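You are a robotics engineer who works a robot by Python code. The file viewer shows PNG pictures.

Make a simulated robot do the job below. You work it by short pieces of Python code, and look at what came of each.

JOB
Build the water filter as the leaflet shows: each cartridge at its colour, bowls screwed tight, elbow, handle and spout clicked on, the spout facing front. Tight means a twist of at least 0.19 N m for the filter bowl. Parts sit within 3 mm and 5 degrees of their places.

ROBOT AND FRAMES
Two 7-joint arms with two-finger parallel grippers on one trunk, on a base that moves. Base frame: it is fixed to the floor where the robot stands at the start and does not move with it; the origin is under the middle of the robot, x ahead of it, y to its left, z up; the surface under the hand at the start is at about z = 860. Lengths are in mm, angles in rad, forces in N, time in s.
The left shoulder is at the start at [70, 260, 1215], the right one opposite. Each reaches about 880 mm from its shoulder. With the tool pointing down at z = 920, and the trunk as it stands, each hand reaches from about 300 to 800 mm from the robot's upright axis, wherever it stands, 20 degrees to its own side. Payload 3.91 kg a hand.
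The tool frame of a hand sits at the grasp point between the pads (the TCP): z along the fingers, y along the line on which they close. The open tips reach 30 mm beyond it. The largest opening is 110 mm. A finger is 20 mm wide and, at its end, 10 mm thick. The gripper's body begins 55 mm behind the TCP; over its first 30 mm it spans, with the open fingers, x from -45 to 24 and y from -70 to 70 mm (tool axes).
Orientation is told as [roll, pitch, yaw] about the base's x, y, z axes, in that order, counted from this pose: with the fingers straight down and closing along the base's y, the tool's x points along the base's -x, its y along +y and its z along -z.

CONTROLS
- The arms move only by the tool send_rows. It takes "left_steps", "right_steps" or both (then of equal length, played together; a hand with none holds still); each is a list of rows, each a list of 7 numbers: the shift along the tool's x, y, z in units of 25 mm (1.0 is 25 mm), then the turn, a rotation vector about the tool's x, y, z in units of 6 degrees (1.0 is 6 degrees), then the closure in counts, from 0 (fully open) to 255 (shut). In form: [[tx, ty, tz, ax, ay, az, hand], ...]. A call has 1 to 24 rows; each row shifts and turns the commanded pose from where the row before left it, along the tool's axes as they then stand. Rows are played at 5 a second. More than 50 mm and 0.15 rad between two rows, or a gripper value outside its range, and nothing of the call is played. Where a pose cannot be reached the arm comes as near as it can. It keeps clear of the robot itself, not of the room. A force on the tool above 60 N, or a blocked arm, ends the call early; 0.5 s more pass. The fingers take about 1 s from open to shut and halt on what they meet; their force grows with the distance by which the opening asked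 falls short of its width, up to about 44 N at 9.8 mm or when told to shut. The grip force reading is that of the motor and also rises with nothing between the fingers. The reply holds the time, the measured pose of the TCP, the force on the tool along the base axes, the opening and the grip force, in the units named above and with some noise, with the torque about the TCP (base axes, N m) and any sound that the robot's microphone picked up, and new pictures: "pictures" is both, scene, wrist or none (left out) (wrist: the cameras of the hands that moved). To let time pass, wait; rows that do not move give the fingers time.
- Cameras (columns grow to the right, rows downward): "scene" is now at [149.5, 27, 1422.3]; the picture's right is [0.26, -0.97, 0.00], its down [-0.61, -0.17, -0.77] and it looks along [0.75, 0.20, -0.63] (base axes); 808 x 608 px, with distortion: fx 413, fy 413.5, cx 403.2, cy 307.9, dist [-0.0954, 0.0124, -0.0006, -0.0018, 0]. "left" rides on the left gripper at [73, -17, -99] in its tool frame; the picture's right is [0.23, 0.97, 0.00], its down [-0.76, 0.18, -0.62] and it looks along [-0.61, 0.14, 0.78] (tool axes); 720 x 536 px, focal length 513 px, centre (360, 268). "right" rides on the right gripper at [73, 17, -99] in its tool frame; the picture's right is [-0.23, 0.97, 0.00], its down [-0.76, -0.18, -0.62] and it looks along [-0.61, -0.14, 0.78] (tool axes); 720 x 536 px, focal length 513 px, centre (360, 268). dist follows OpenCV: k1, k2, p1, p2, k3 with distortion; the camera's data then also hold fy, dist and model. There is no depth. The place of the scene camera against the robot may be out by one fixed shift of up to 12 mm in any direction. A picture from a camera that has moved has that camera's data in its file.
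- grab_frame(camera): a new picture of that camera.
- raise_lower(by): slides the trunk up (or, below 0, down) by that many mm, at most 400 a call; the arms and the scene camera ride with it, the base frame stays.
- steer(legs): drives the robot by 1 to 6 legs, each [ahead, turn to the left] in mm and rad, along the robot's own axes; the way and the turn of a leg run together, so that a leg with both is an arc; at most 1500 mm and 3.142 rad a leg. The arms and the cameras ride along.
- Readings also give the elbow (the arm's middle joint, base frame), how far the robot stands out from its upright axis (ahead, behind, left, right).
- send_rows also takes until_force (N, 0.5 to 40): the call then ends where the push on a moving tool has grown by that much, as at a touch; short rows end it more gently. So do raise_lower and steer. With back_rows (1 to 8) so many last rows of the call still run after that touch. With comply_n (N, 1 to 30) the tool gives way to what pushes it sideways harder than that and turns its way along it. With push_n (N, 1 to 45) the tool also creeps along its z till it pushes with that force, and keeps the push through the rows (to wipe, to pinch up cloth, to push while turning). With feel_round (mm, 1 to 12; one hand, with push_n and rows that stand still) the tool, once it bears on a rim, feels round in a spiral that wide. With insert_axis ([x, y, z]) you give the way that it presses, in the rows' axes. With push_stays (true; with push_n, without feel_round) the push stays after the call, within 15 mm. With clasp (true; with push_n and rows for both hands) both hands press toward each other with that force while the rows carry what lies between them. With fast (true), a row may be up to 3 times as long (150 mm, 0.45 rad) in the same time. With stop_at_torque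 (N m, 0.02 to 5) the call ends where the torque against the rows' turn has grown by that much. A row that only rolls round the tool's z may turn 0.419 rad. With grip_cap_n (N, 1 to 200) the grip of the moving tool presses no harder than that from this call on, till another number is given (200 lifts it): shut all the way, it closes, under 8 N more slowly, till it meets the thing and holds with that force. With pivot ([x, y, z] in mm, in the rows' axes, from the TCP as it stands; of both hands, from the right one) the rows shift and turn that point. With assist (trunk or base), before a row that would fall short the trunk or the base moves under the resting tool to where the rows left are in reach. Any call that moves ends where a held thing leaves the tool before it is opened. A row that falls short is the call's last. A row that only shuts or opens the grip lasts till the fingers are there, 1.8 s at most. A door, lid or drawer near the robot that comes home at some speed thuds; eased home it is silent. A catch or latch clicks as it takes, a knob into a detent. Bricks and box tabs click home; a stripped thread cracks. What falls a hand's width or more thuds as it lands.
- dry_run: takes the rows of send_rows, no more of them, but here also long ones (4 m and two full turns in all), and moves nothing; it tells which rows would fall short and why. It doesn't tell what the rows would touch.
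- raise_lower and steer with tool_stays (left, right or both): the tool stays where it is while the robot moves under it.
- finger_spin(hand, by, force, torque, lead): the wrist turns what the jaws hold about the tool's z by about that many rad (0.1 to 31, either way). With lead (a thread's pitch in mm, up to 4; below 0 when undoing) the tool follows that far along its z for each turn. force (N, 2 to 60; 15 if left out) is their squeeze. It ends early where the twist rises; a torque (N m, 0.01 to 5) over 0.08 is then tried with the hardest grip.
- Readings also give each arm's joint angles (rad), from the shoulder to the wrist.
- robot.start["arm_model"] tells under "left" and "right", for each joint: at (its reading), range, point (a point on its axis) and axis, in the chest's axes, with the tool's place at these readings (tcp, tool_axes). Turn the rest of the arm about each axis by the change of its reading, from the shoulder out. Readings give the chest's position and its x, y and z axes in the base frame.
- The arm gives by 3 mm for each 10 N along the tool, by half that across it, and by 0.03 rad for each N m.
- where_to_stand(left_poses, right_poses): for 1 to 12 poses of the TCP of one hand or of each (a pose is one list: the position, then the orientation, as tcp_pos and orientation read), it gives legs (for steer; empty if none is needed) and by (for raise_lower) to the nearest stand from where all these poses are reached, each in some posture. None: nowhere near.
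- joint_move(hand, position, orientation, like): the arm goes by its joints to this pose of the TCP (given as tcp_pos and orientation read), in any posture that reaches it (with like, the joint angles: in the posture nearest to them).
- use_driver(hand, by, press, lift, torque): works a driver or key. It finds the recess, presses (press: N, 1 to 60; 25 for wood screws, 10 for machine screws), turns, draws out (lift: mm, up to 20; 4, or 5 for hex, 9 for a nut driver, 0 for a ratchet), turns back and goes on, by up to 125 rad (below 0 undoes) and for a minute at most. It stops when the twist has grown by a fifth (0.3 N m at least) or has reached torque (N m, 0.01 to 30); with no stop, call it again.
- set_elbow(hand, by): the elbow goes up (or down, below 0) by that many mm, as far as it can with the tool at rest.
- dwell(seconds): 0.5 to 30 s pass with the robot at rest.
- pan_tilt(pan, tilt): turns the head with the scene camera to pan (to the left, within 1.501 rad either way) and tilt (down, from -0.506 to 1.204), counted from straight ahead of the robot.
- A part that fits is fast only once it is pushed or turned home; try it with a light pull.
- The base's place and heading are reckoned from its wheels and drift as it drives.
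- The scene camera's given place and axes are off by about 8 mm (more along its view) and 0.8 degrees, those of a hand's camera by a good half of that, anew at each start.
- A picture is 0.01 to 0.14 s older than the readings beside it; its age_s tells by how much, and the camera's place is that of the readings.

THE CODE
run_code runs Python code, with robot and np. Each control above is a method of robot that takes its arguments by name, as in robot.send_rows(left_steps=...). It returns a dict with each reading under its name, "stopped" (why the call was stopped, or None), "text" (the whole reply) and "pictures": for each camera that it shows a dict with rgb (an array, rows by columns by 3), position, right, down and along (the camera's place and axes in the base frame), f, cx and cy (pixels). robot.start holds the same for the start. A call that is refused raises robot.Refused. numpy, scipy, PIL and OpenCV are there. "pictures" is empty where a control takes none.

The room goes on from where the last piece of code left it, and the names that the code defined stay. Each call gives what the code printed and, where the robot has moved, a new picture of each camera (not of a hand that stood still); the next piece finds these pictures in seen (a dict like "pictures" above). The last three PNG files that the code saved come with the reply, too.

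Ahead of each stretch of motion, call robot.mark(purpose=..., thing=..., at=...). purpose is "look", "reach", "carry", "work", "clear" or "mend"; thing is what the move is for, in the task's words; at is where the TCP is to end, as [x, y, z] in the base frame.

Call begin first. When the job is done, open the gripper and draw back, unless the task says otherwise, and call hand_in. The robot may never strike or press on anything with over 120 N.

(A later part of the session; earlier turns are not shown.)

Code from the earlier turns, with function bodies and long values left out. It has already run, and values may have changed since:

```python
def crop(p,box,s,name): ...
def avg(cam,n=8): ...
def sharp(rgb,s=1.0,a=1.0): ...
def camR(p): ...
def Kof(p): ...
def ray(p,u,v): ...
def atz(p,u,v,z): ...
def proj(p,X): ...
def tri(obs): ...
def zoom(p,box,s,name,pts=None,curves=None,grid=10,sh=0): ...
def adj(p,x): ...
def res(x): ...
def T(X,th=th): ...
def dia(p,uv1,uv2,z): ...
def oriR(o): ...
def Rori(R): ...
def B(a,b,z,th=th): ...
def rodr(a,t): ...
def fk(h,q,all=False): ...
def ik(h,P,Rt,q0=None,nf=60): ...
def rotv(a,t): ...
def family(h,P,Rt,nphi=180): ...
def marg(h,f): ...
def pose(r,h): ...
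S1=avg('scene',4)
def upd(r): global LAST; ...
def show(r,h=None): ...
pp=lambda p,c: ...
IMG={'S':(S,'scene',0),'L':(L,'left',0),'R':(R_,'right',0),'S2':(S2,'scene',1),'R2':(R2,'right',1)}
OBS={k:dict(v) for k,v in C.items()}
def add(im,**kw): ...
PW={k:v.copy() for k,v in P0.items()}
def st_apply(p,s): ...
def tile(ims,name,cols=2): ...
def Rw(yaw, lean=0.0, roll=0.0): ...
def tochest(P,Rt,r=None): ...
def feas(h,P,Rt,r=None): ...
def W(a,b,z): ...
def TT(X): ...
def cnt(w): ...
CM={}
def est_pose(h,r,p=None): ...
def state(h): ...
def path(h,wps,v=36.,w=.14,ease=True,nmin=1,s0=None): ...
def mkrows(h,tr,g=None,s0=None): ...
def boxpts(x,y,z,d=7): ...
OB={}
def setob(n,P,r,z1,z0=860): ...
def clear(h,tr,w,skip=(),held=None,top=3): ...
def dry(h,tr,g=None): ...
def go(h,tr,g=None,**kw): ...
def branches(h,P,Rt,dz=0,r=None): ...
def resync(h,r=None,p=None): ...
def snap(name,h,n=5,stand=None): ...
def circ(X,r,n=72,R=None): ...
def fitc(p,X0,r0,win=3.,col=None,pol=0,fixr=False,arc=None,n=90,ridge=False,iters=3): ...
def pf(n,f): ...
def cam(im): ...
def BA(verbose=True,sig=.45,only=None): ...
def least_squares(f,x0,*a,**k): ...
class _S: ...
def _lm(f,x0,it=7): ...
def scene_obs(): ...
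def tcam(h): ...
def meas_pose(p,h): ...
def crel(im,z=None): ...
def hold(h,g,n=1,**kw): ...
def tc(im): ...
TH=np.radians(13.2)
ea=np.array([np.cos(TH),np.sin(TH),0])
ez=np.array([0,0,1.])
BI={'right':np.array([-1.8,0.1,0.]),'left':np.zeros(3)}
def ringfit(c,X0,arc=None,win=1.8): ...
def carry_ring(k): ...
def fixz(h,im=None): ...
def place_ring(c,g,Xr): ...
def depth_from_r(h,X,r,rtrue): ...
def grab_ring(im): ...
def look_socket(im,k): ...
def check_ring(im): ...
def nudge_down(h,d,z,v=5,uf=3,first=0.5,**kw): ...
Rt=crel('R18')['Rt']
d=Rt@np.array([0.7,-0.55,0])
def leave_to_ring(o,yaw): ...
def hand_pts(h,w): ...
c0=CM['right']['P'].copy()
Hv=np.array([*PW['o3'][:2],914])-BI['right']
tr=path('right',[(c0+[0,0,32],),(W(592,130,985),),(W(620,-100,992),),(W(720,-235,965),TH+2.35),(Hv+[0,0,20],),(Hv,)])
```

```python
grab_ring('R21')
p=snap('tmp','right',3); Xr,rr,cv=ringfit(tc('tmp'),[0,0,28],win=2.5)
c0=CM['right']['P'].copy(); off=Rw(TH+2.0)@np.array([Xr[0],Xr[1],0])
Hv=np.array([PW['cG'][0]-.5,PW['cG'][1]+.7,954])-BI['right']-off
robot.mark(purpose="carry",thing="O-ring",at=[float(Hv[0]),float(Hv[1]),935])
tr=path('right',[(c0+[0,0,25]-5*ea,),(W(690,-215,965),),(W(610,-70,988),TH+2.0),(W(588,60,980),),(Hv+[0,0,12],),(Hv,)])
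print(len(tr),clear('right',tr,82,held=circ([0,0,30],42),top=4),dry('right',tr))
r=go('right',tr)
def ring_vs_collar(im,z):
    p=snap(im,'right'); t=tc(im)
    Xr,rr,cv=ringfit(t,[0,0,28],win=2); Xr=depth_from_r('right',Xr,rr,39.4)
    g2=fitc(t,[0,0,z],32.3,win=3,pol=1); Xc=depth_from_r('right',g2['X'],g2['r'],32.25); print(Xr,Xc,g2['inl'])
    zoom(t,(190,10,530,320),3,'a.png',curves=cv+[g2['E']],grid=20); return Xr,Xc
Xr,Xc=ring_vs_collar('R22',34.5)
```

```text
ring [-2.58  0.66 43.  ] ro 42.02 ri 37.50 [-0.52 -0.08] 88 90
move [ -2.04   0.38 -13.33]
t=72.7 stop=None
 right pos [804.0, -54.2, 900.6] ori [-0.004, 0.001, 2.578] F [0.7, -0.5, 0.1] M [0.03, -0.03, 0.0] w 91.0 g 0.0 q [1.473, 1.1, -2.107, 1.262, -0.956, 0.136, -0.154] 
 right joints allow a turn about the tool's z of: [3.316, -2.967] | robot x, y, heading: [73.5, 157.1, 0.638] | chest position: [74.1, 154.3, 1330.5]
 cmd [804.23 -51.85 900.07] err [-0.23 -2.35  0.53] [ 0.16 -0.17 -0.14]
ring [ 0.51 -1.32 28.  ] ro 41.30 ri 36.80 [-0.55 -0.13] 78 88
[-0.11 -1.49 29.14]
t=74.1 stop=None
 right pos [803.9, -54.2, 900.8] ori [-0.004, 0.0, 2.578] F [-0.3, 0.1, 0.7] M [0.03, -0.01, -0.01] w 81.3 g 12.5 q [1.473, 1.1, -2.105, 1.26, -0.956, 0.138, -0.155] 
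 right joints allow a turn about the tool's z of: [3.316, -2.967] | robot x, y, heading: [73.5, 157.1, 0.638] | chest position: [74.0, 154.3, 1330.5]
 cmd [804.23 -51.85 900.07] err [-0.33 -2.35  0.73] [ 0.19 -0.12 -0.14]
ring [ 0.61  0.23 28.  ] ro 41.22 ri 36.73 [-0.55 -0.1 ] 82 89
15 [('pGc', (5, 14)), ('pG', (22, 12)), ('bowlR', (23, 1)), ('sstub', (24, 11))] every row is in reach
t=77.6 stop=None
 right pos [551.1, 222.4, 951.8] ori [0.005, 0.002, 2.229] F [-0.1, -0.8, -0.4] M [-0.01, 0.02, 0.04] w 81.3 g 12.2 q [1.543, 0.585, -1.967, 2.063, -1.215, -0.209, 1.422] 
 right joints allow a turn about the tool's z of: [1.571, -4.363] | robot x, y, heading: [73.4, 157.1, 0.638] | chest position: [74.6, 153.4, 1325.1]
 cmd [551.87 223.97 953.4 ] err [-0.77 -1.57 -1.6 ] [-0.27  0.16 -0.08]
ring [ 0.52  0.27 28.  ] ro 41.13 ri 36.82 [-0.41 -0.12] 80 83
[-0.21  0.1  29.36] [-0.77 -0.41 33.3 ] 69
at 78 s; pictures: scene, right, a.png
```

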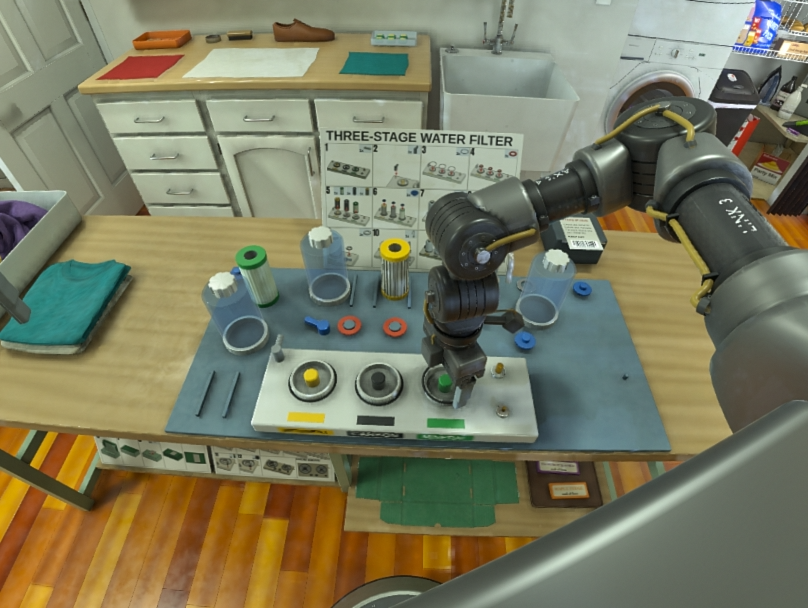

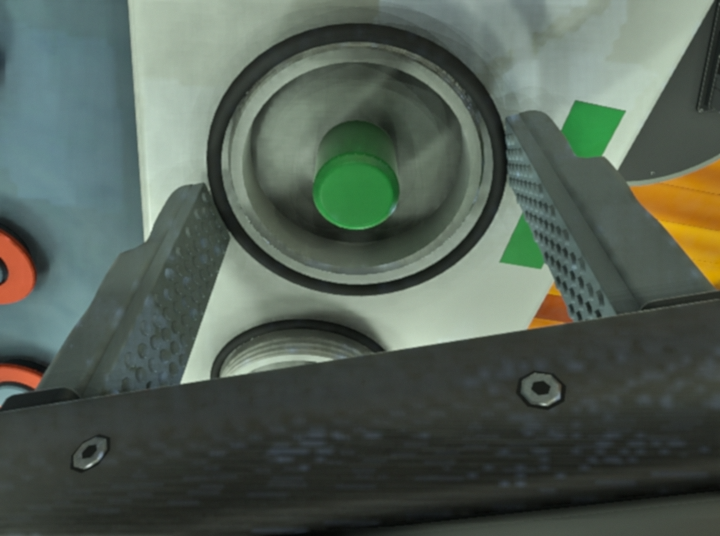

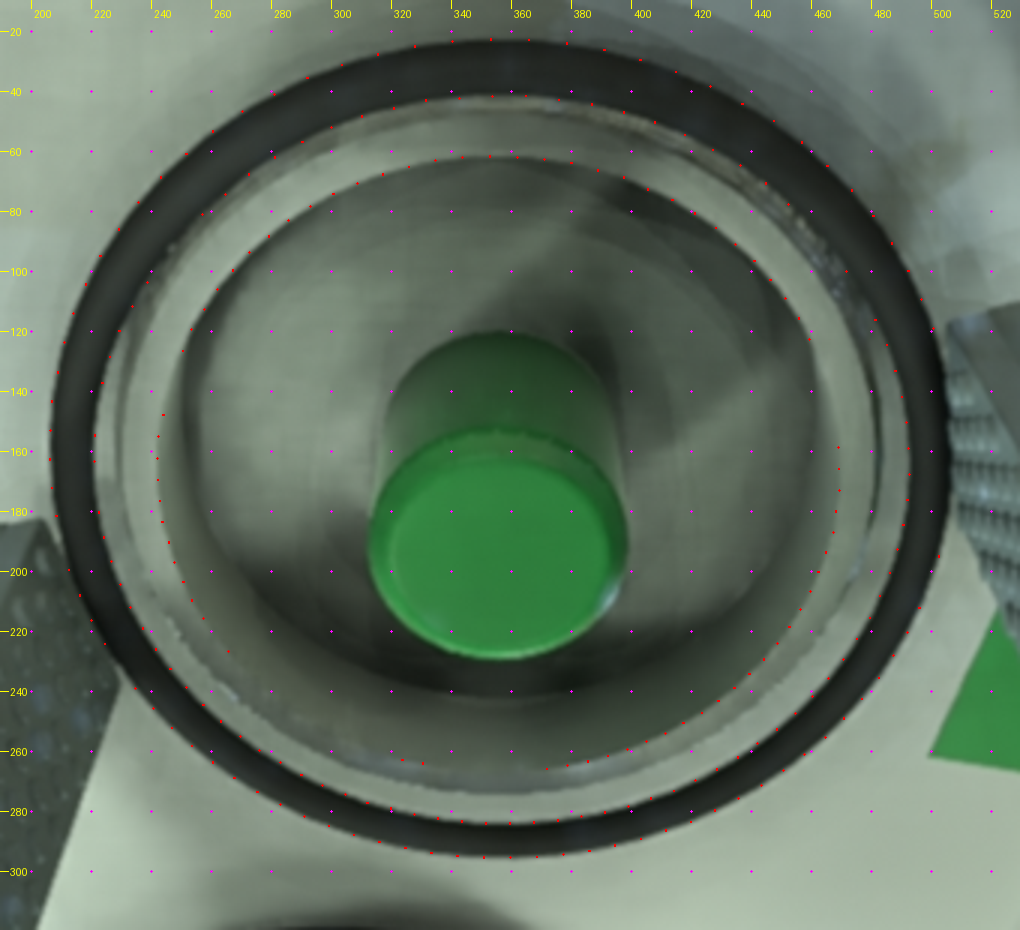

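```python
d=Rw(CM['right']['yaw'])@(Xc-Xr)*.7
r=nudge_down('right',d,CM['right']['P'][2]-15.8,v=4,uf=5,first=-1.5); check_ring('R23')
```

```text
t=78.8 stop=stopped in row 3 (right hand): the force on the tool changed by as much as was asked; the commanded pose now lies on the row's line, as far along as the tool got
 right pos [552.6, 223.3, 950.3] ori [0.005, 0.002, 2.229] F [0.5, 0.4, 1.0] M [-0.04, 0.01, 0.05] w 81.3 g 12.7 q [1.536, 0.583, -1.967, 2.051, -1.213, -0.209, 1.414] 
 right joints allow a turn about the tool's z of: [1.571, -4.363] | robot x, y, heading: [73.5, 157.1, 0.638] | chest position: [74.3, 153.5, 1325.0] | stopped in row 3 (right hand): the force on the tool changed by as much as was asked; the commanded pose now lies on the row's line, as far along as the tool got
 cmd [551.91 224.5  937.6 ] err [ 0.69 -1.2  12.7 ] [-0.27  0.16 -0.08]
z now 949.2090109757772
ring [ 0.5   0.27 28.  ] ro 41.15 ri 36.83 [-0.42 -0.1 ] 83 71
collar [ 1.8   0.42 16.  ] 31.908078999312675
at 79 s; pictures: scene
```

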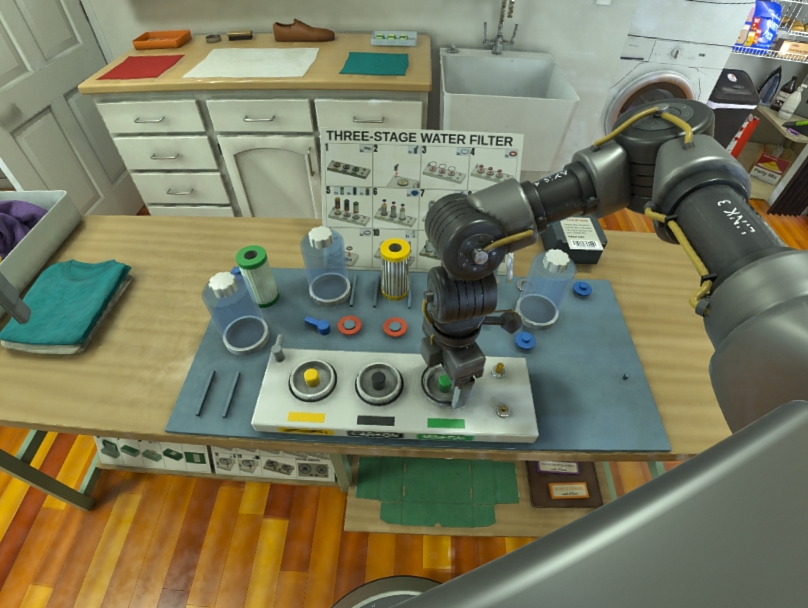

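```python
Xr,Xc=ring_vs_collar('R24',30.5)
```

```text
ring [ 0.5   0.26 28.  ] ro 41.15 ri 36.84 [-0.41 -0.09] 81 71
[-0.21  0.09 29.3 ] [ 0.16  1.3  30.55] 83
at 79 s; pictures: a.png
```

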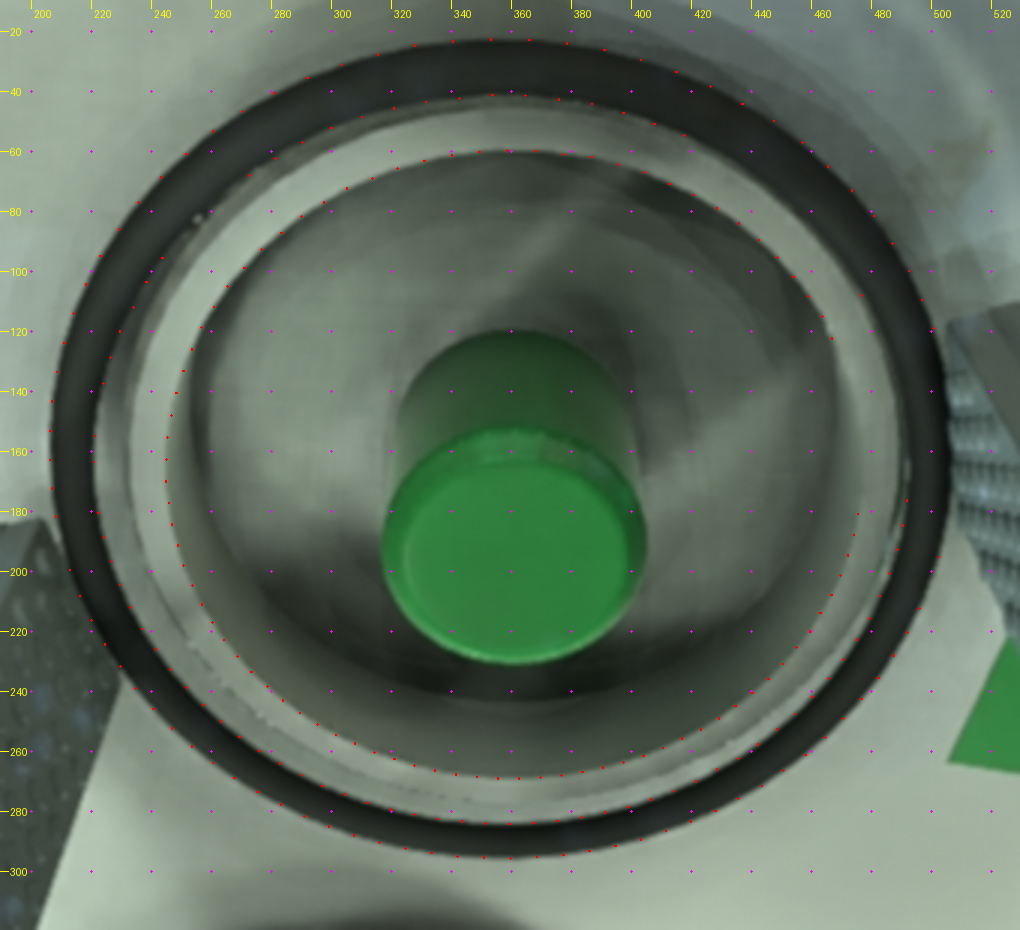

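```python
d=Rw(CM['right']['yaw'])@(Xc-Xr)*.85
r=nudge_down('right',d,CM['right']['P'][2]-13.2,v=3.5,uf=6,first=0.5); check_ring('R25')
```

```text
t=80.3 stop=None
 right pos [549.8, 222.9, 936.6] ori [0.005, 0.002, 2.229] F [-0.4, -0.3, -0.1] M [0.0, 0.01, -0.02] w 81.3 g 12.4 q [1.506, 0.579, -1.972, 2.035, -1.199, -0.237, 1.398] 
 right joints allow a turn about the tool's z of: [1.571, -4.363] | robot x, y, heading: [73.5, 157.1, 0.638] | chest position: [74.5, 153.6, 1325.0]
 cmd [551.29 223.62 936.01] err [-1.49 -0.72  0.59] [-0.27  0.16 -0.08]
ring [-0.59 -0.55 28.  ] ro 40.99 ri 37.84 [2.24 1.55] 51 23
collar [ 0.2  -0.8  17.36] 31.52880192297751
at 80 s; pictures: scene, right
```

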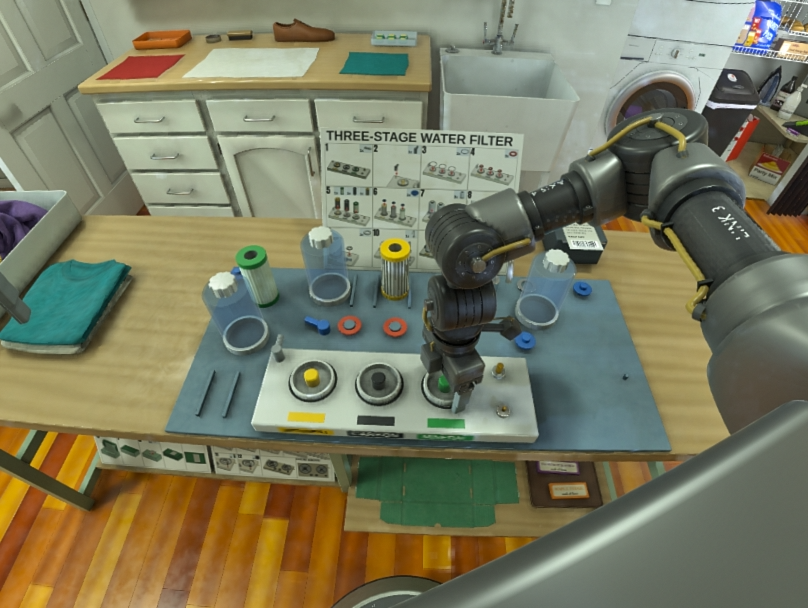

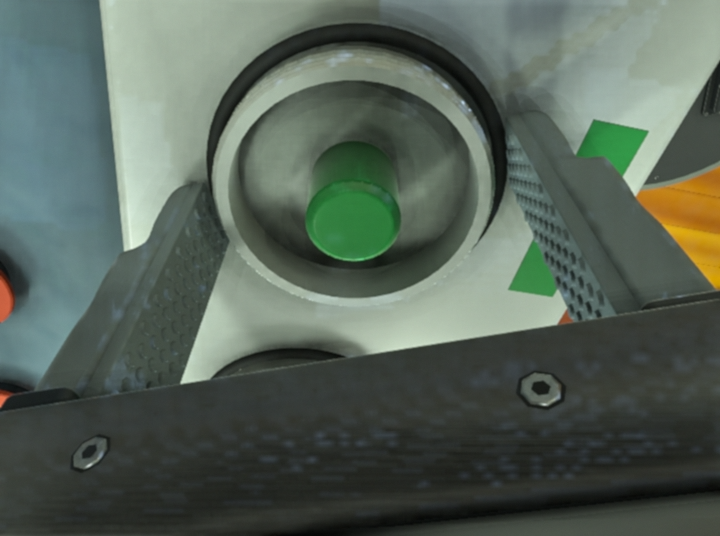

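```python
for k,ims in (('w1',['L','R2','S3','S21']),('w2',['L','R2','S3','S21']),('w3',['L','R2','R3','S3','S21'])):
    for im in ims:
        f=fitc(im,[*PW[k][:2],879],23,win=3,col=(1,-.5,-.5),pol=-1); fi=fitc(im,[*PW[k][:2],879],13,win=2,col=(1,-.5,-.5),pol=1)
        print(k,im,f['X'],'%.2f'%f['r'],f['inl'],fi['X'],'%.2f'%fi['r'],fi['inl'])
        OBS.setdefault(k+'o',{})[im]=(*f['uv'],.6)
BA(only=['w1','w2','w3','w1o','w2o','w3o','cY','cK','cG','cy','ck','cg','handle','bowlM','bowlR','bowlL'])
t=tc('R20'); f=fitc(t,[-1.3,-.14,6.5],12,win=1.5); print('post',f['X'],f['r'],f['inl'])
t=tc('R25'); f=fitc(t,[.2,-.8,9],12,win=1.5,col=(-1,2,-1),pol=-1,arc=[(80,280)]); print('post',f['X'],f['r'],f['inl'])
zoom(IMG['R14'][0],(0,0,720,400),1.5,'a.png',grid=0); zoom(IMG['R17'][0],(0,120,120,370),4,'b.png',grid=0); zoom(IMG['S21'][0],(300,290,480,350),7,'c.png',grid=0,sh=.8)
```

```text
w1 L [651.89 432.96 879.  ] 23.24 90 [652.41 433.35 879.  ] 12.48 90
w1 R2 [651.79 432.85 879.  ] 23.20 90 [652.13 433.03 879.  ] 12.43 90
w1 S3 [652.19 433.43 879.  ] 23.33 90 [653.09 433.91 879.  ] 12.21 90
w1 S21 [652.34 433.6  879.  ] 23.28 90 [653.28 434.15 879.  ] 12.31 90
w2 L [672.42 345.21 879.  ] 23.23 90 [673.05 345.24 879.  ] 12.45 90
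w2 R2 [672.31 345.26 879.  ] 23.19 90 [672.74 345.09 879.  ] 12.45 90
w2 S3 [672.67 345.67 879.  ] 23.26 90 [673.54 346.01 879.  ] 12.28 90
w2 S21 [672.67 345.95 879.  ] 23.22 90 [673.8  346.18 879.  ] 12.18 90
w3 L [692.97 257.37 879.  ] 23.30 90 [693.66 257.08 879.  ] 12.48 90
w3 R2 [692.88 257.57 879.  ] 23.27 69 [693.4  257.17 879.  ] 12.47 90
w3 R3 [692.3  258.34 879.  ] 23.26 90 [692.7  258.76 879.  ] 12.67 90
w3 S3 [692.94 257.97 879.  ] 23.25 90 [693.89 258.01 879.  ] 12.35 90
w3 S21 [693.45 258.09 879.  ] 23.17 90 [694.28 258.3  879.  ] 12.28 90
cost 44.14699134535696 219 SSH [-2.64 -1.3  -1.88] FG [ 0.86 29.58  9.77] [0.24 1.24 0.11]
scene [ 2.91  4.52 -8.14] [-0.72  0.71  0.02] +- [2.52 3.06 3.43] [0.17 0.12 0.1 ]
left [-1.83  0.21  3.99] [-0.25  0.03  0.27] +- [0.5  0.87 1.17] [0.17 0.16 0.1 ]
right [0.86 2.46 4.19] [ 0.04  0.09 -0.13] +- [0.33 0.82 1.19] [0.12 0.11 0.09]
stand 0 [4.58 1.59] -0.9836449629352686
     w1 [650.96 432.52 882.48] T [732.53 272.44] sd [0.7 0.8 1.9] e 0.3
     w2 [671.77 345.33 881.96] T [732.87 182.81] sd [0.8 0.6 2. ] e 0.2
     w3 [691.97 257.65 882.56] T [732.52  92.84] sd [0.7 0.5 1.8] e 0.2
     cy [771.73 373.82 992.74] T [836.71 187.72] sd [1.4 0.7 2.1] e 0.1
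     ck [774.47 240.68 991.79] T [808.97  57.47] sd [1.1 0.6 1.9] e 0.4
     cg [678.28 632.97 991.82] T [804.9  461.36] sd [1.5 2.  2.4] e 0.3
 handle [631.3  478.12 889.75] T [723.8  321.33] sd [0.7 0.9 1.9] e 0.6
  bowlM [ 733.42  506.96 1027.4 ] T [829.81 326.09] sd [1.6 1.4 2.3] e 0.5
  bowlL [ 574.13  617.64 1028.76] T [699.99 470.22] sd [2.5 2.9 3. ] e 0.2
  bowlR [ 795.09   77.59 1025.83] T [ 791.81 -106.02] sd [3.9 0.9 2.9] e 0.2
     cY [500.85 440.46 919.46] T [588.2  314.46] sd [0.7 0.7 1.7] e 0.3
     cK [525.86 331.27 920.01] T [587.61 202.44] sd [0.6 0.7 1.7] e 0.1
     cG [551.44 222.45 919.71] T [587.66  90.66] sd [0.6 0.6 1.8] e 0.1
    w1o [651.44 432.54 879.82] T [733.   272.36] sd [1.2 1.  3.1] e 0.2
    w2o [671.99 345.11 879.65] T [733.04 182.54] sd [1.2 0.6 2.9] e 0.1
    w3o [692.17 257.63 880.14] T [732.71  92.77] sd [0.7 0.6 1.9] e 0.3
post [-0.93 -0.06  6.5 ] 11.77110410570797 53
post [ 0.14 -0.84  9.  ] 11.722363837159262 50
at 80 s; pictures: a.png, b.png, c.png
```

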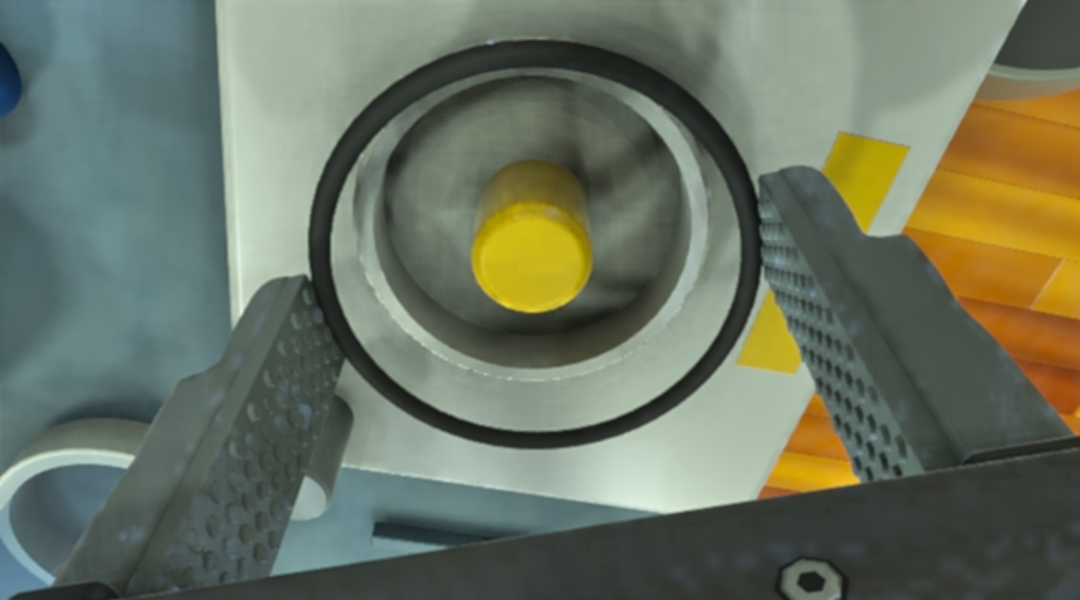

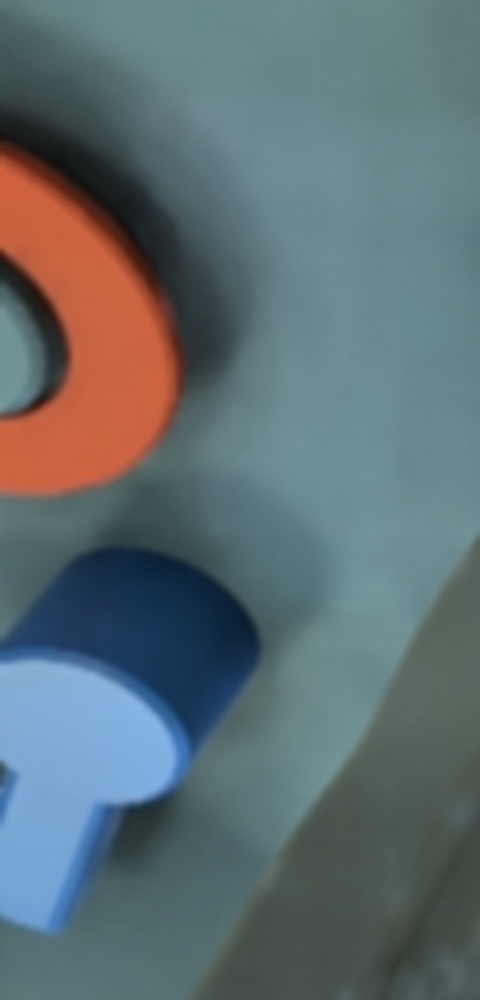

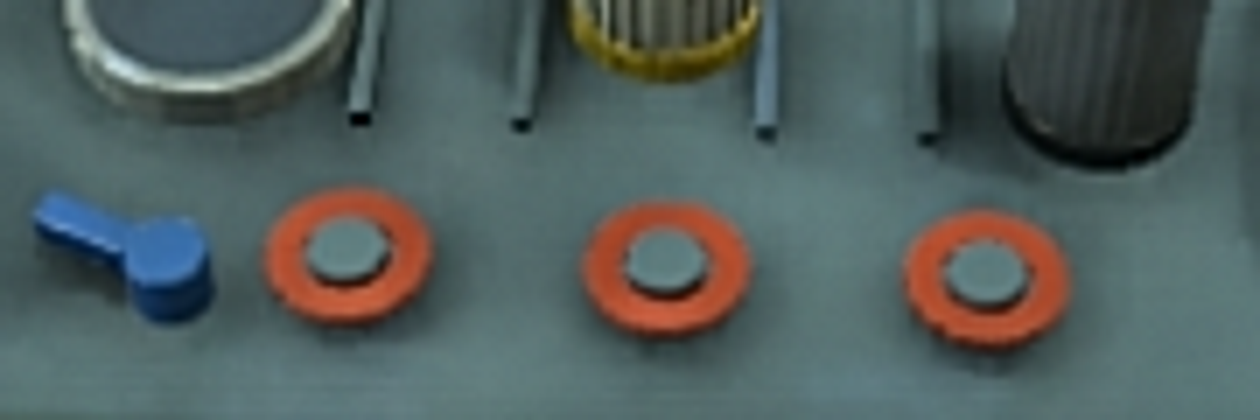

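```python
setob('handle2',PW['handle']+[2,28,0],9,890)
for k in('cy','ck','cg'): setob(k,PW[k],26.5,993)
for k in('bowlL','bowlM','bowlR'): setob(k,PW[k],42,1011); setob(k+'k',PW[k],22,1029)
def search(h,P,w,ds,lean=0.,skip=(),tip=False):
    for d in ds:
        Pp=np.array(P,float)
        if tip: Pp=Pp-Rw(TH+d,lean)[:,2]*27
        cl=clear(h,[np.array([*Pp,TH+d,lean])],w,skip=skip,top=2); o=feas(h,Pp,Rw(TH+d,lean))
        print('  d %.1f'%d,[(n,v[0]) for n,v in cl],None if o is None else (round(o[1],2),o[0].round(1)))
for k in('w3','w2','w1'):
    print(k); search('right',[*PW[k+'o'][:2],907],56,[.4,.8,1.2,1.6,2,2.4,2.8,3.2,3.6,4,4.4,4.8,5.2])
```

```text
w3
  d 0.4 [('ck', 4), ('spout3', 50)] (np.float64(0.45), array([ 1.5,  0.5, -2.1,  1.4, -1. ,  0. ,  2.5]))
  d 0.8 [('ck', -9), ('spout3', 45)] (np.float64(0.45), array([ 1.5,  0.5, -2.1,  1.4, -1. ,  0. ,  2.1]))
  d 1.2 [('ck', -4), ('spout3', 51)] (np.float64(0.44), array([ 1.5,  0.5, -2.1,  1.4, -1. ,  0. ,  1.7]))
  d 1.6 [('ck', -8), ('spout3', 34)] (np.float64(0.44), array([ 1.5,  0.5, -2.1,  1.4, -1. ,  0. ,  1.3]))
  d 2.0 [('spout3', 7), ('ck', 11)] (np.float64(0.44), array([ 1.5,  0.5, -2.1,  1.4, -1. ,  0. ,  0.9]))
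  d 2.4 [('ck', -3), ('spout3', 0)] (np.float64(0.43), array([ 1.5,  0.5, -2.1,  1.4, -1. ,  0. ,  0.5]))
  d 2.8 [('ck', -4), ('spout2', 23)] (np.float64(0.43), array([ 1.5,  0.5, -2.1,  1.4, -1. ,  0. ,  0.1]))
  d 3.2 [('ck', -4), ('spout3', 45)] (np.float64(0.43), array([ 1.5,  0.5, -2.1,  1.4, -1. ,  0. , -0.3]))
  d 3.6 [('ck', -1), ('cy', 21)] (np.float64(0.44), array([ 1.5,  0.5, -2.1,  1.4, -1. ,  0. , -0.7]))
  d 4.0 [('ck', -8), ('cy', 8)] (np.float64(0.44), array([ 1.5,  0.5, -2.1,  1.4, -1. ,  0. , -1.1]))
  d 4.4 [('ck', -5), ('cy', 8)] (np.float64(0.45), array([ 1.5,  0.5, -2.1,  1.4, -1. ,  0. , -1.5]))
  d 4.8 [('ck', -6), ('cy', 46)] (np.float64(0.45), array([ 1.5,  0.5, -2.1,  1.4, -1. ,  0. , -1.9]))
  d 5.2 [('ck', 8), ('cy', 48)] (np.float64(0.45), array([ 1.5,  0.5, -2.1,  1.4, -1. ,  0. , -2.3]))
w2
  d 0.4 [('cy', 26), ('ck', 56)] (np.float64(0.43), array([ 1.5,  0.3, -2.1,  1.2, -1. ,  0.1,  2.6]))
  d 0.8 [('cy', 24), ('ck', 54)] (np.float64(0.43), array([ 1.5,  0.3, -2.1,  1.2, -1. ,  0.1,  2.2]))
  d 1.2 [('cy', 10), ('ck', 57)] (np.float64(0.43), array([ 1.5,  0.3, -2.1,  1.2, -1. ,  0.1,  1.8]))
  d 1.6 [('cy', 15), ('ck', 47)] (np.float64(0.43), array([ 1.5,  0.3, -2.1,  1.2, -1. ,  0.1,  1.4]))
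  d 2.0 [('cy', 10), ('ck', 17)] (np.float64(0.43), array([ 1.5,  0.3, -2.1,  1.2, -1. ,  0.1,  1. ]))
  d 2.4 [('ck', 9), ('cy', 22)] (np.float64(0.43), array([ 1.5,  0.3, -2.1,  1.2, -1. ,  0.1,  0.6]))
  d 2.8 [('cy', 11), ('ck', 27)] (np.float64(0.43), array([ 1.5,  0.3, -2.1,  1.2, -1. ,  0.1,  0.2]))
  d 3.2 [('cy', -4), ('leaflet', 46)] (np.float64(0.44), array([ 1.5,  0.3, -2.1,  1.2, -1. ,  0.1, -0.2]))
  d 3.6 [('cy', -4), ('leaflet', 41)] (np.float64(0.44), array([ 1.5,  0.3, -2.1,  1.2, -1. ,  0.1, -0.6]))
  d 4.0 [('cy', 9), ('bowlM', 27)] (np.float64(0.44), array([ 1.5,  0.3, -2.1,  1.2, -1. ,  0.1, -1. ]))
  d 4.4 [('cy', 10), ('bowlM', 20)] (np.float64(0.44), array([ 1.5,  0.3, -2.1,  1.2, -1. ,  0.1, -1.4]))
  d 4.8 [('cy', 15), ('bowlM', 33)] (np.float64(0.44), array([ 1.5,  0.3, -2.1,  1.2, -1. ,  0.1, -1.8]))
  d 5.2 [('cy', 10), ('bowlM', 64)] (np.float64(0.44), array([ 1.5,  0.3, -2.1,  1.2, -1. ,  0.1, -2.2]))
w1
  d 0.4 [('handle', -1), ('bowlM', 22)] (np.float64(0.4), array([ 1.5,  0. , -2.2,  0.9, -1. ,  0.3,  2.5]))
  d 0.8 [('handle', 7), ('bowlM', 19)] (np.float64(0.4), array([ 1.5,  0. , -2.2,  0.9, -1. ,  0.3,  2.1]))
  d 1.2 [('bowlM', 18), ('handle', 21)] (np.float64(0.4), array([ 1.5,  0. , -2.2,  0.9, -1. ,  0.3,  1.7]))
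  d 1.6 [('bowlM', 2), ('bowlMk', 22)] (np.float64(0.41), array([ 1.5,  0. , -2.2,  0.9, -1. ,  0.3,  1.3]))
  d 2.0 [('bowlM', 6), ('bowlMk', 26)] (np.float64(0.41), array([ 1.5,  0. , -2.2,  0.9, -1. ,  0.3,  0.9]))
  d 2.4 [('bowlM', 2), ('cy', 3)] (np.float64(0.41), array([ 1.5,  0. , -2.2,  0.9, -1.1,  0.3,  0.5]))
  d 2.8 [('cy', -4), ('handle', 4)] (np.float64(0.41), array([ 1.5,  0. , -2.1,  0.9, -1.1,  0.3,  0.1]))
  d 3.2 [('handle', 0), ('bowlM', 4)] (np.float64(0.41), array([ 1.5,  0. , -2.1,  0.9, -1.1,  0.3, -0.3]))
  d 3.6 [('bowlM', -22), ('bowlMk', -15)] (np.float64(0.41), array([ 1.5,  0. , -2.1,  0.9, -1.1,  0.3, -0.7]))
  d 4.0 [('bowlM', -22), ('bowlMk', -20)] (np.float64(0.41), array([ 1.5,  0. , -2.1,  0.9, -1.1,  0.3, -1.1]))
  d 4.4 [('bowlM', -6), ('bowlMk', 14)] (np.float64(0.4), array([ 1.5,  0. , -2.1,  0.9, -1.1,  0.3, -1.5]))
  d 4.8 [('bowlM', 2), ('bowlMk', 22)] (np.float64(0.4), array([ 1.5,  0. , -2.1,  0.9, -1.1,  0.3, -1.9]))
  d 5.2 [('bowlM', 7), ('bowlMk', 27)] (np.float64(0.4), array([ 1.5,  0. , -2.1,  0.9, -1.1,  0.3, -2.3]))
at 80 s; pictures: none, as the robot has not moved
```

```python
IMG['S1']=(S1,'scene',0)
tile([zoom(cam('S'),(385,222,425,302),8,None,sh=.8),zoom(cam('S2'),(488,178,538,258),8,None,sh=.8),zoom(cam('S4'),(476,226,526,306),8,None,sh=.8),zoom(cam('S1'),(566,78,626,158),8,None,sh=.8)],'a.png',cols=2)
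```

```text
at 80 s; pictures: a.png
```

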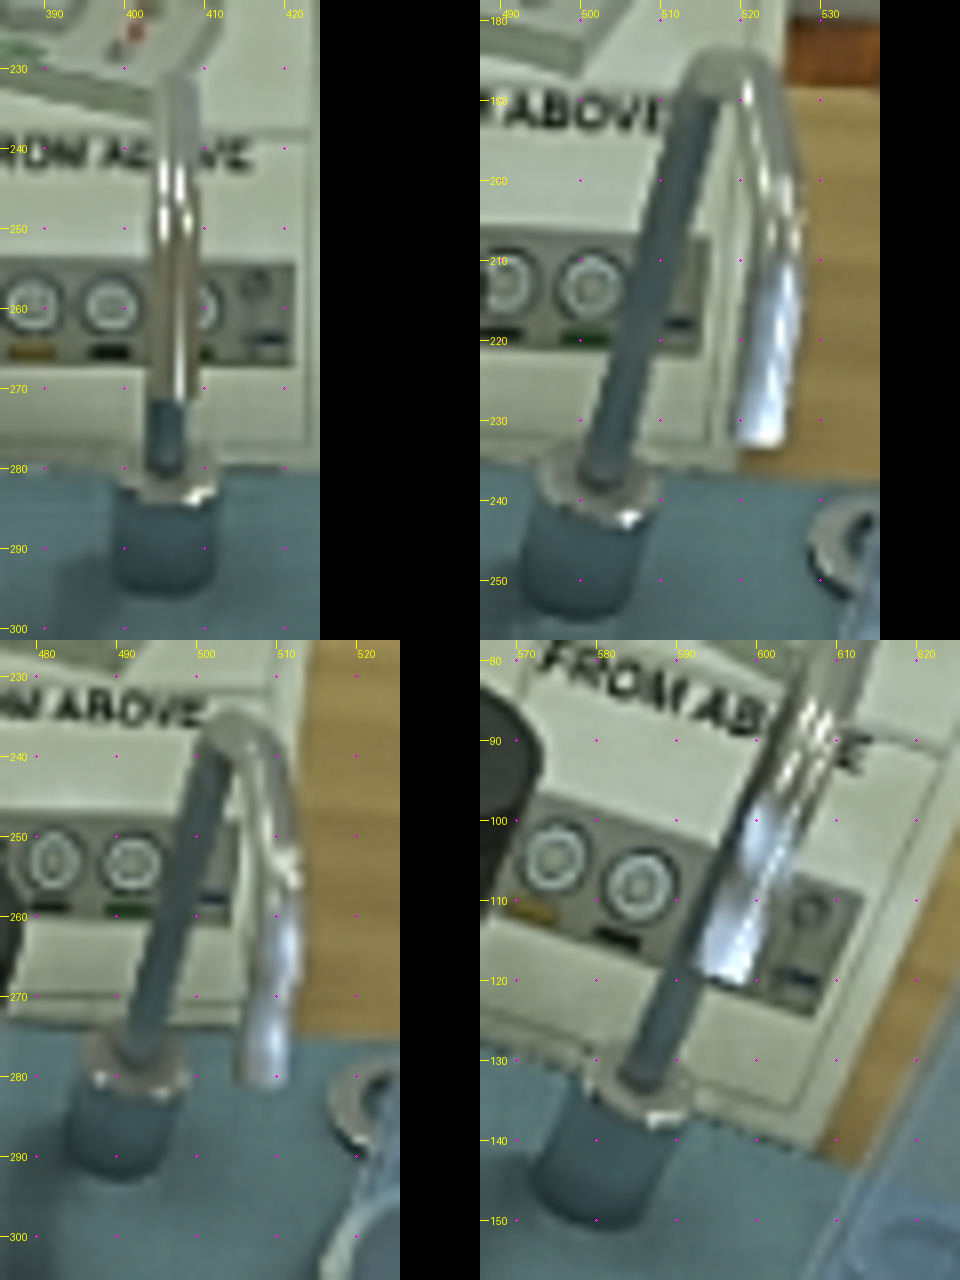

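```python
sb,e=tri([(cam('S'),405.3,280.5),(cam('S2'),502.3,238),(cam('S4'),492.3,278),(cam('L'),152,268)]); print(sb,TT(sb),e)
so,e=tri([(cam('S'),406,269.8),(cam('S2'),522.4,231.3),(cam('S4'),508.4,279.5)]); print(so,TT(so),e)
u=so-sb; u[2]=0; Ls=np.linalg.norm(u); u/=Ls; print(Ls,np.degrees(np.arctan2(u[1],u[0]))-180)
nrm=np.cross(u,ez)
def onplane(c,uv,P,n): 
    r=ray(c,*uv); return c['position']+r*((P-c['position'])@n)/(r@n)
for uv in [(508,213),(515,188),(518.5,186),(522,188.5),(524.5,200),(524.7,211),(523.7,222),(522.4,231.3)]:
    X=onplane(cam('S2'),uv,sb,nrm); print(uv,round((X-sb)@u),round(X[2]))
```

```text
[832.37 177.54 902.97] [850.92 -17.23 902.97] [array([-0. , -0.2]), array([ 0.2, -0.2]), array([ 0.2, -0. ]), array([ 1. , -0.7])]
[ 734.27  153.69 1000.67] [ 749.96  -18.04 1000.67] [array([ 0.1, -0.1]), array([-0.1, -0.1]), array([-0.1,  0.2])]
100.96163915228368 -346.3374130076553
(508, 213) -3 959
(515, 188) 4 1016
(518.5, 186) 22 1032
(522, 188.5) 44 1041
(524.5, 200) 71 1038
(524.7, 211) 86 1029
(523.7, 222) 95 1014
(522.4, 231.3) 101 1001
at 80 s; pictures: none, as the robot has not moved
```

```python
for k in ('spout','spout2','spout3'): OB.pop(k,None)
for i,(d_,z_) in enumerate([(0,1025),(15,1036),(30,1044),(45,1048),(60,1047),(75,1043),(88,1033),(101,1016)]): setob('spout%d'%i,sb+u*d_,9,z_)
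setob('spouthub',sb,15,904)
for k,lean,ds in(('w3',.15,[0,.2,.4,.6]),('w3',0,[0,.1,.2,.3]),('w2',0,[.6,.8,.9,1.]),('w1',0,[.9,1.,1.1,1.2,1.3])):
    print(k,lean); search('right',[*PW[k+'o'][:2],880],56,ds,lean,tip=True)
for k in 'YKG': print(k); search('right',[*PW['c'+k][:2],923],56,[.7,.8,.9,1.1],0,tip=True,skip=('p'+k,'p'+k+'c'))
search('right',[*PW['cG'][:2],923],56,[.6,.7,.8,.9,1.1],.15,tip=True,skip=('pG','pGc'))
```

```text
w3 0.15
  d 0.0 [('ck', 19), ('spout7', 40)] (np.float64(0.15), array([ 1.3,  0.6, -1.6,  1.5, -1.3, -0.4,  2.9]))
  d 0.2 [('ck', 17), ('spout7', 41)] (np.float64(0.3), array([ 1.4,  0.6, -1.8,  1.6, -1.2, -0.3,  2.7]))
  d 0.4 [('ck', 19), ('spout7', 38)] (np.float64(0.45), array([ 1.5,  0.6, -2. ,  1.6, -1. , -0.2,  2.5]))
  d 0.6 [('ck', 7), ('spout7', 30)] (np.float64(0.5), array([ 1.5,  0.6, -2.1,  1.6, -0.9, -0.2,  2.3]))
w3 0
  d 0.0 [('ck', 6), ('spout6', 40)] (np.float64(0.2), array([ 1.4,  0.6, -1.8,  1.4, -1.2, -0.1,  2.8]))
  d 0.1 [('ck', 6), ('spout7', 41)] (np.float64(0.27), array([ 1.4,  0.6, -1.8,  1.4, -1.2, -0.1,  2.7]))
  d 0.2 [('ck', 7), ('spout7', 41)] (np.float64(0.33), array([ 1.5,  0.5, -2. ,  1.4, -1.1, -0. ,  2.7]))
  d 0.3 [('ck', 10), ('spout7', 40)] (np.float64(0.4), array([ 1.5,  0.5, -2. ,  1.4, -1.1,  0. ,  2.6]))
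w2 0
  d 0.6 [('cy', 26), ('ck', 58)] (np.float64(0.43), array([ 1.5,  0.3, -2.1,  1.2, -1. ,  0.1,  2.4]))
  d 0.8 [('cy', 24), ('ck', 54)] (np.float64(0.43), array([ 1.5,  0.3, -2.1,  1.2, -1. ,  0.1,  2.2]))
  d 0.9 [('cy', 19), ('ck', 53)] (np.float64(0.43), array([ 1.5,  0.3, -2.1,  1.2, -1. ,  0.1,  2.1]))
  d 1.0 [('cy', 15), ('ck', 53)] (np.float64(0.43), array([ 1.5,  0.3, -2.1,  1.2, -1. ,  0.1,  2. ]))
w1 0
  d 0.9 [('handle', 11), ('bowlM', 17)] (np.float64(0.4), array([ 1.5,  0. , -2.2,  0.9, -1. ,  0.3,  2. ]))
  d 1.0 [('handle', 15), ('bowlM', 17)] (np.float64(0.4), array([ 1.5,  0. , -2.2,  0.9, -1. ,  0.3,  1.9]))
  d 1.1 [('bowlM', 17), ('handle', 18)] (np.float64(0.4), array([ 1.5,  0. , -2.2,  0.9, -1. ,  0.3,  1.8]))
  d 1.2 [('bowlM', 18), ('handle', 21)] (np.float64(0.4), array([ 1.5,  0. , -2.2,  0.9, -1. ,  0.3,  1.7]))
  d 1.3 [('bowlM', 12), ('handle', 24)] (np.float64(0.4), array([ 1.5,  0. , -2.2,  0.9, -1. ,  0.3,  1.6]))
Y
  d 0.7 [('pKc', 42), ('elbow', 58)] (np.float64(0.28), array([ 1.6, -0. , -2. ,  1.4, -1.2,  0.1,  2.7]))
  d 0.8 [('pKc', 44), ('elbow', 61)] (np.float64(0.35), array([ 1.6, -0. , -2. ,  1.4, -1.1,  0.1,  2.7]))
  d 0.9 [('pKc', 47), ('elbow', 64)] (np.float64(0.37), array([ 1.6, -0. , -2.1,  1.4, -1.1,  0.1,  2.6]))
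  d 1.1 [('pKc', 54), ('elbow', 64)] (np.float64(0.37), array([ 1.6, -0. , -2.1,  1.4, -1.1,  0.1,  2.4]))
K
  d 0.7 [('pGc', 41), ('pYc', 42)] (np.float64(0.23), array([ 1.5,  0.3, -1.9,  1.8, -1.2, -0.1,  2.8]))
  d 0.8 [('pGc', 44), ('pYc', 45)] (np.float64(0.3), array([ 1.6,  0.3, -2. ,  1.8, -1.1, -0.1,  2.7]))
  d 0.9 [('pGc', 47), ('pYc', 48)] (np.float64(0.38), array([ 1.6,  0.2, -2.1,  1.8, -1. , -0.1,  2.6]))
  d 1.1 [('pGc', 54), ('pYc', 55)] (np.float64(0.43), array([ 1.6,  0.2, -2.1,  1.8, -1. , -0.1,  2.4]))
G
  d 0.7 [('pKc', 42), ('sstub', 47)] (np.float64(0.27), array([ 1.5,  0.6, -2. ,  2.1, -1.2, -0.2,  2.7]))
  d 0.8 [('pKc', 44), ('sstub', 48)] (np.float64(0.35), array([ 1.7,  0.5, -2.2,  2.1, -1. , -0.2,  2.7]))
  d 0.9 [('pKc', 47), ('sstub', 50)] (np.float64(0.39), array([ 1.7,  0.5, -2.2,  2.1, -1. , -0.2,  2.5]))
  d 1.1 [('pKc', 54), ('sstub', 56)] (np.float64(0.4), array([ 1.7,  0.5, -2.2,  2.1, -1. , -0.2,  2.3]))
  d 0.6 [('pKc', 40), ('sstub', 45)] (np.float64(0.13), array([ 1.5,  0.6, -1.9,  2.2, -1.3, -0.4,  2.9]))
  d 0.7 [('pKc', 42), ('sstub', 45)] (np.float64(0.23), array([ 1.6,  0.6, -2.2,  2.2, -1. , -0.4,  2.8]))
  d 0.8 [('pKc', 44), ('sstub', 46)] (np.float64(0.34), array([ 1.6,  0.6, -2.1,  2.2, -1. , -0.4,  2.7]))
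  d 0.9 [('pKc', 47), ('sstub', 48)] (np.float64(0.34), array([ 1.6,  0.6, -2.1,  2.2, -1.1, -0.4,  2.5]))
  d 1.1 [('sstub', 53), ('pKc', 54)] (np.float64(0.35), array([ 1.7,  0.6, -2.2,  2.2, -0.9, -0.4,  2.3]))
at 80 s; pictures: none, as the robot has not moved
```

```python
c0=CM['right']['P'].copy()
robot.mark(purpose="clear",thing="O-ring",at=[float(x) for x in c0+[0,0,35]])
r=hold('right',cnt(92))
Hv=np.array([*PW['w3o'][:2],921])-BI['right']
tr=path('right',[(c0+[0,0,32],TH+1.95),(W(630,92,975),TH+1.0),(W(700,93,955),TH+.3),(Hv+[0,0,8],),(Hv,)])
g=np.interp(np.arange(len(tr)),[3,9],[cnt(92),cnt(58)])
print(len(tr),clear('right',tr[:6],92,top=3),clear('right',tr[6:],70,top=3),dry('right',tr))
robot.mark(purpose="reach",thing="red washer",at=[float(Hv[0]),float(Hv[1]),908])
r=go('right',tr,g)
RED=(1,-.5,-.5)
def washer(im,z,win=3):
    t=tc(im)
    fo=fitc(t,[0,0,z],23.1,win=win,col=RED,pol=-1); fi=fitc(t,fo['X'],12.7,win=2,col=RED,pol=1)
    print('washer',fo['X'],'%.2f'%fo['r'],fo['inl'],fi['X'],'%.2f'%fi['r'],fi['inl'])
    zoom(t,(220,40,500,290),4,'a.png',curves=[fo['E'],fi['E']],grid=20); return fo,fi
p=snap('R26','right'); c=crel('R26'); print(c['tcp']); fo,fi=washer('R26',c['tcp'][2]-880.3)
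```

```text
t=80.9 stop=None
 right pos [550.2, 223.0, 936.7] ori [0.005, 0.002, 2.229] F [0.0, -0.2, 0.4] M [0.01, -0.01, -0.01] w 92.1 g 0.0 q [1.506, 0.579, -1.972, 2.033, -1.199, -0.237, 1.396] 
 right joints allow a turn about the tool's z of: [1.571, -4.363] | robot x, y, heading: [73.5, 157.1, 0.638] | chest position: [74.5, 153.6, 1325.0]
 cmd [551.29 223.62 936.01] err [-1.09 -0.62  0.69] [-0.27  0.16 -0.08]
17 [('pGc', (9, 0)), ('pG', (21, 5)), ('hstub', (51, 0))] [('ck', (9, 10)), ('pG', (16, 1)), ('pGc', (23, 4))] every row is in reach
t=85.1 stop=None
 right pos [691.8, 257.2, 922.6] ori [0.0, 0.003, 0.53] F [-0.3, 0.1, -0.5] M [-0.03, 0.0, 0.05] w 59.2 g 0.0 q [1.484, 0.555, -1.927, 1.438, -1.166, -0.019, 2.571] 
 right joints allow a turn about the tool's z of: [0.524, -5.76] | robot x, y, heading: [73.5, 157.1, 0.638] | chest position: [73.7, 154.0, 1321.6]
 cmd [693.37 257.63 920.4 ] err [-1.57 -0.43  2.2 ] [-0.09  0.15 -0.02]
[693.37 257.63 922.2 ]
washer [ 1.17  1.82 41.9 ] 23.01 86 [ 0.72  1.67 41.9 ] 12.70 90
at 85 s; pictures: scene, right, a.png
```

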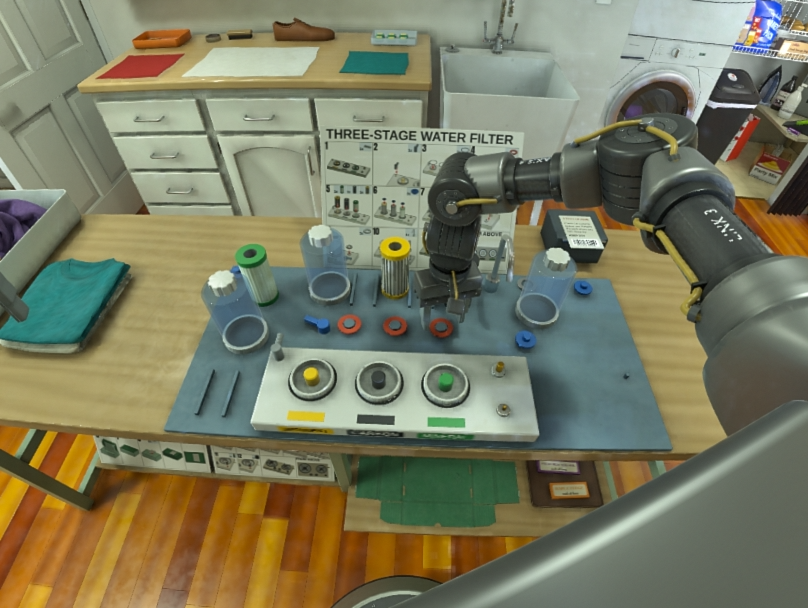

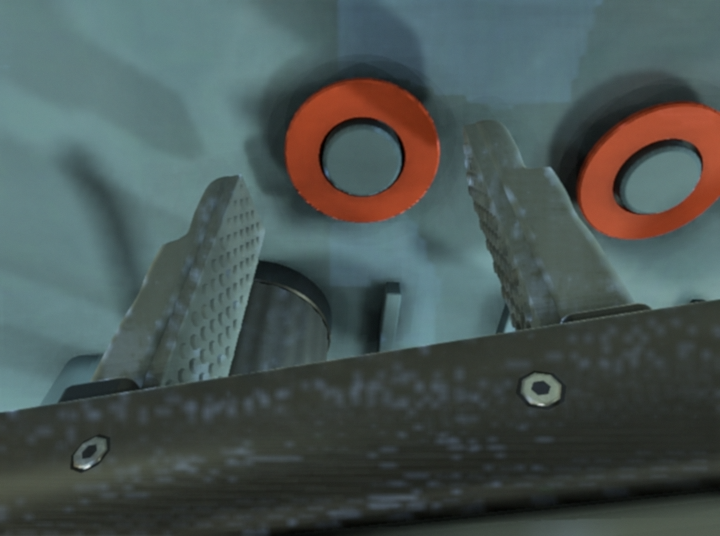

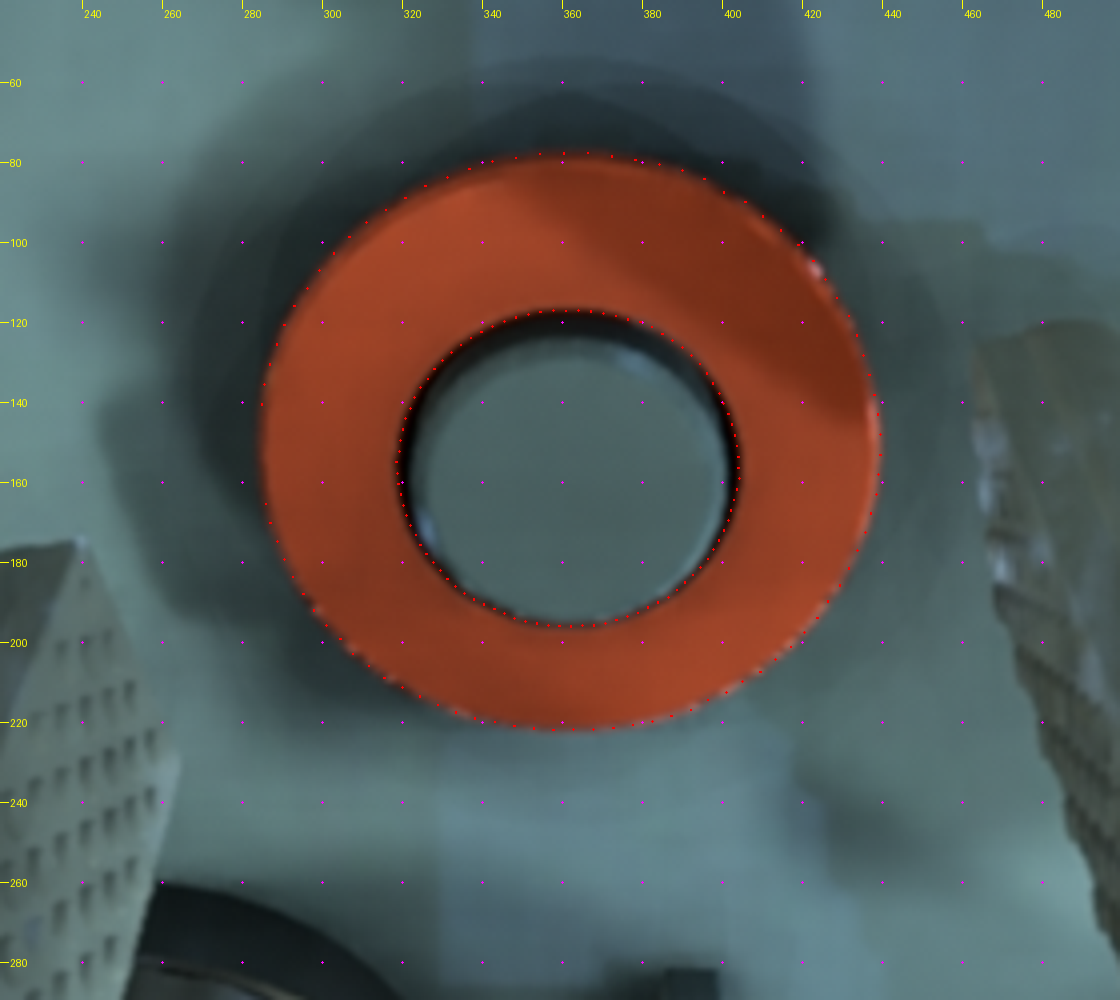

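```python
def step_tool(h,dt,v=8,g=None,**kw):
    d=Rw(CM[h]['yaw'],CM[h]['lean'])@np.array(dt,float); return go(h,path(h,[(CM[h]['P']+d,)],v=v),g,**kw)
r=step_tool('right',[.5,1.0,15.0],g=cnt(55))
p=snap('R27','right'); c=crel('R27'); print(c['tcp']); fo,fi=washer('R27',c['tcp'][2]-880.3)
```

```text
t=86.8 stop=None
 right pos [691.8, 256.7, 907.2] ori [-0.002, 0.003, 0.53] F [-0.6, 0.5, -0.6] M [0.01, 0.0, 0.01] w 55.4 g 0.1 q [1.452, 0.546, -1.929, 1.412, -1.143, -0.033, 2.557] 
 right joints allow a turn about the tool's z of: [0.524, -5.76] | robot x, y, heading: [73.5, 157.1, 0.638] | chest position: [73.7, 154.0, 1321.6]
 cmd [692.43 258.24 905.4 ] err [-0.63 -1.54  1.8 ] [-0.19  0.09 -0.02]
[692.43 258.24 906.5 ]
washer [ 0.12  1.35 26.2 ] 23.10 67 [-0.45  1.16 26.2 ] 12.75 88
at 87 s; pictures: scene, right, a.png
```

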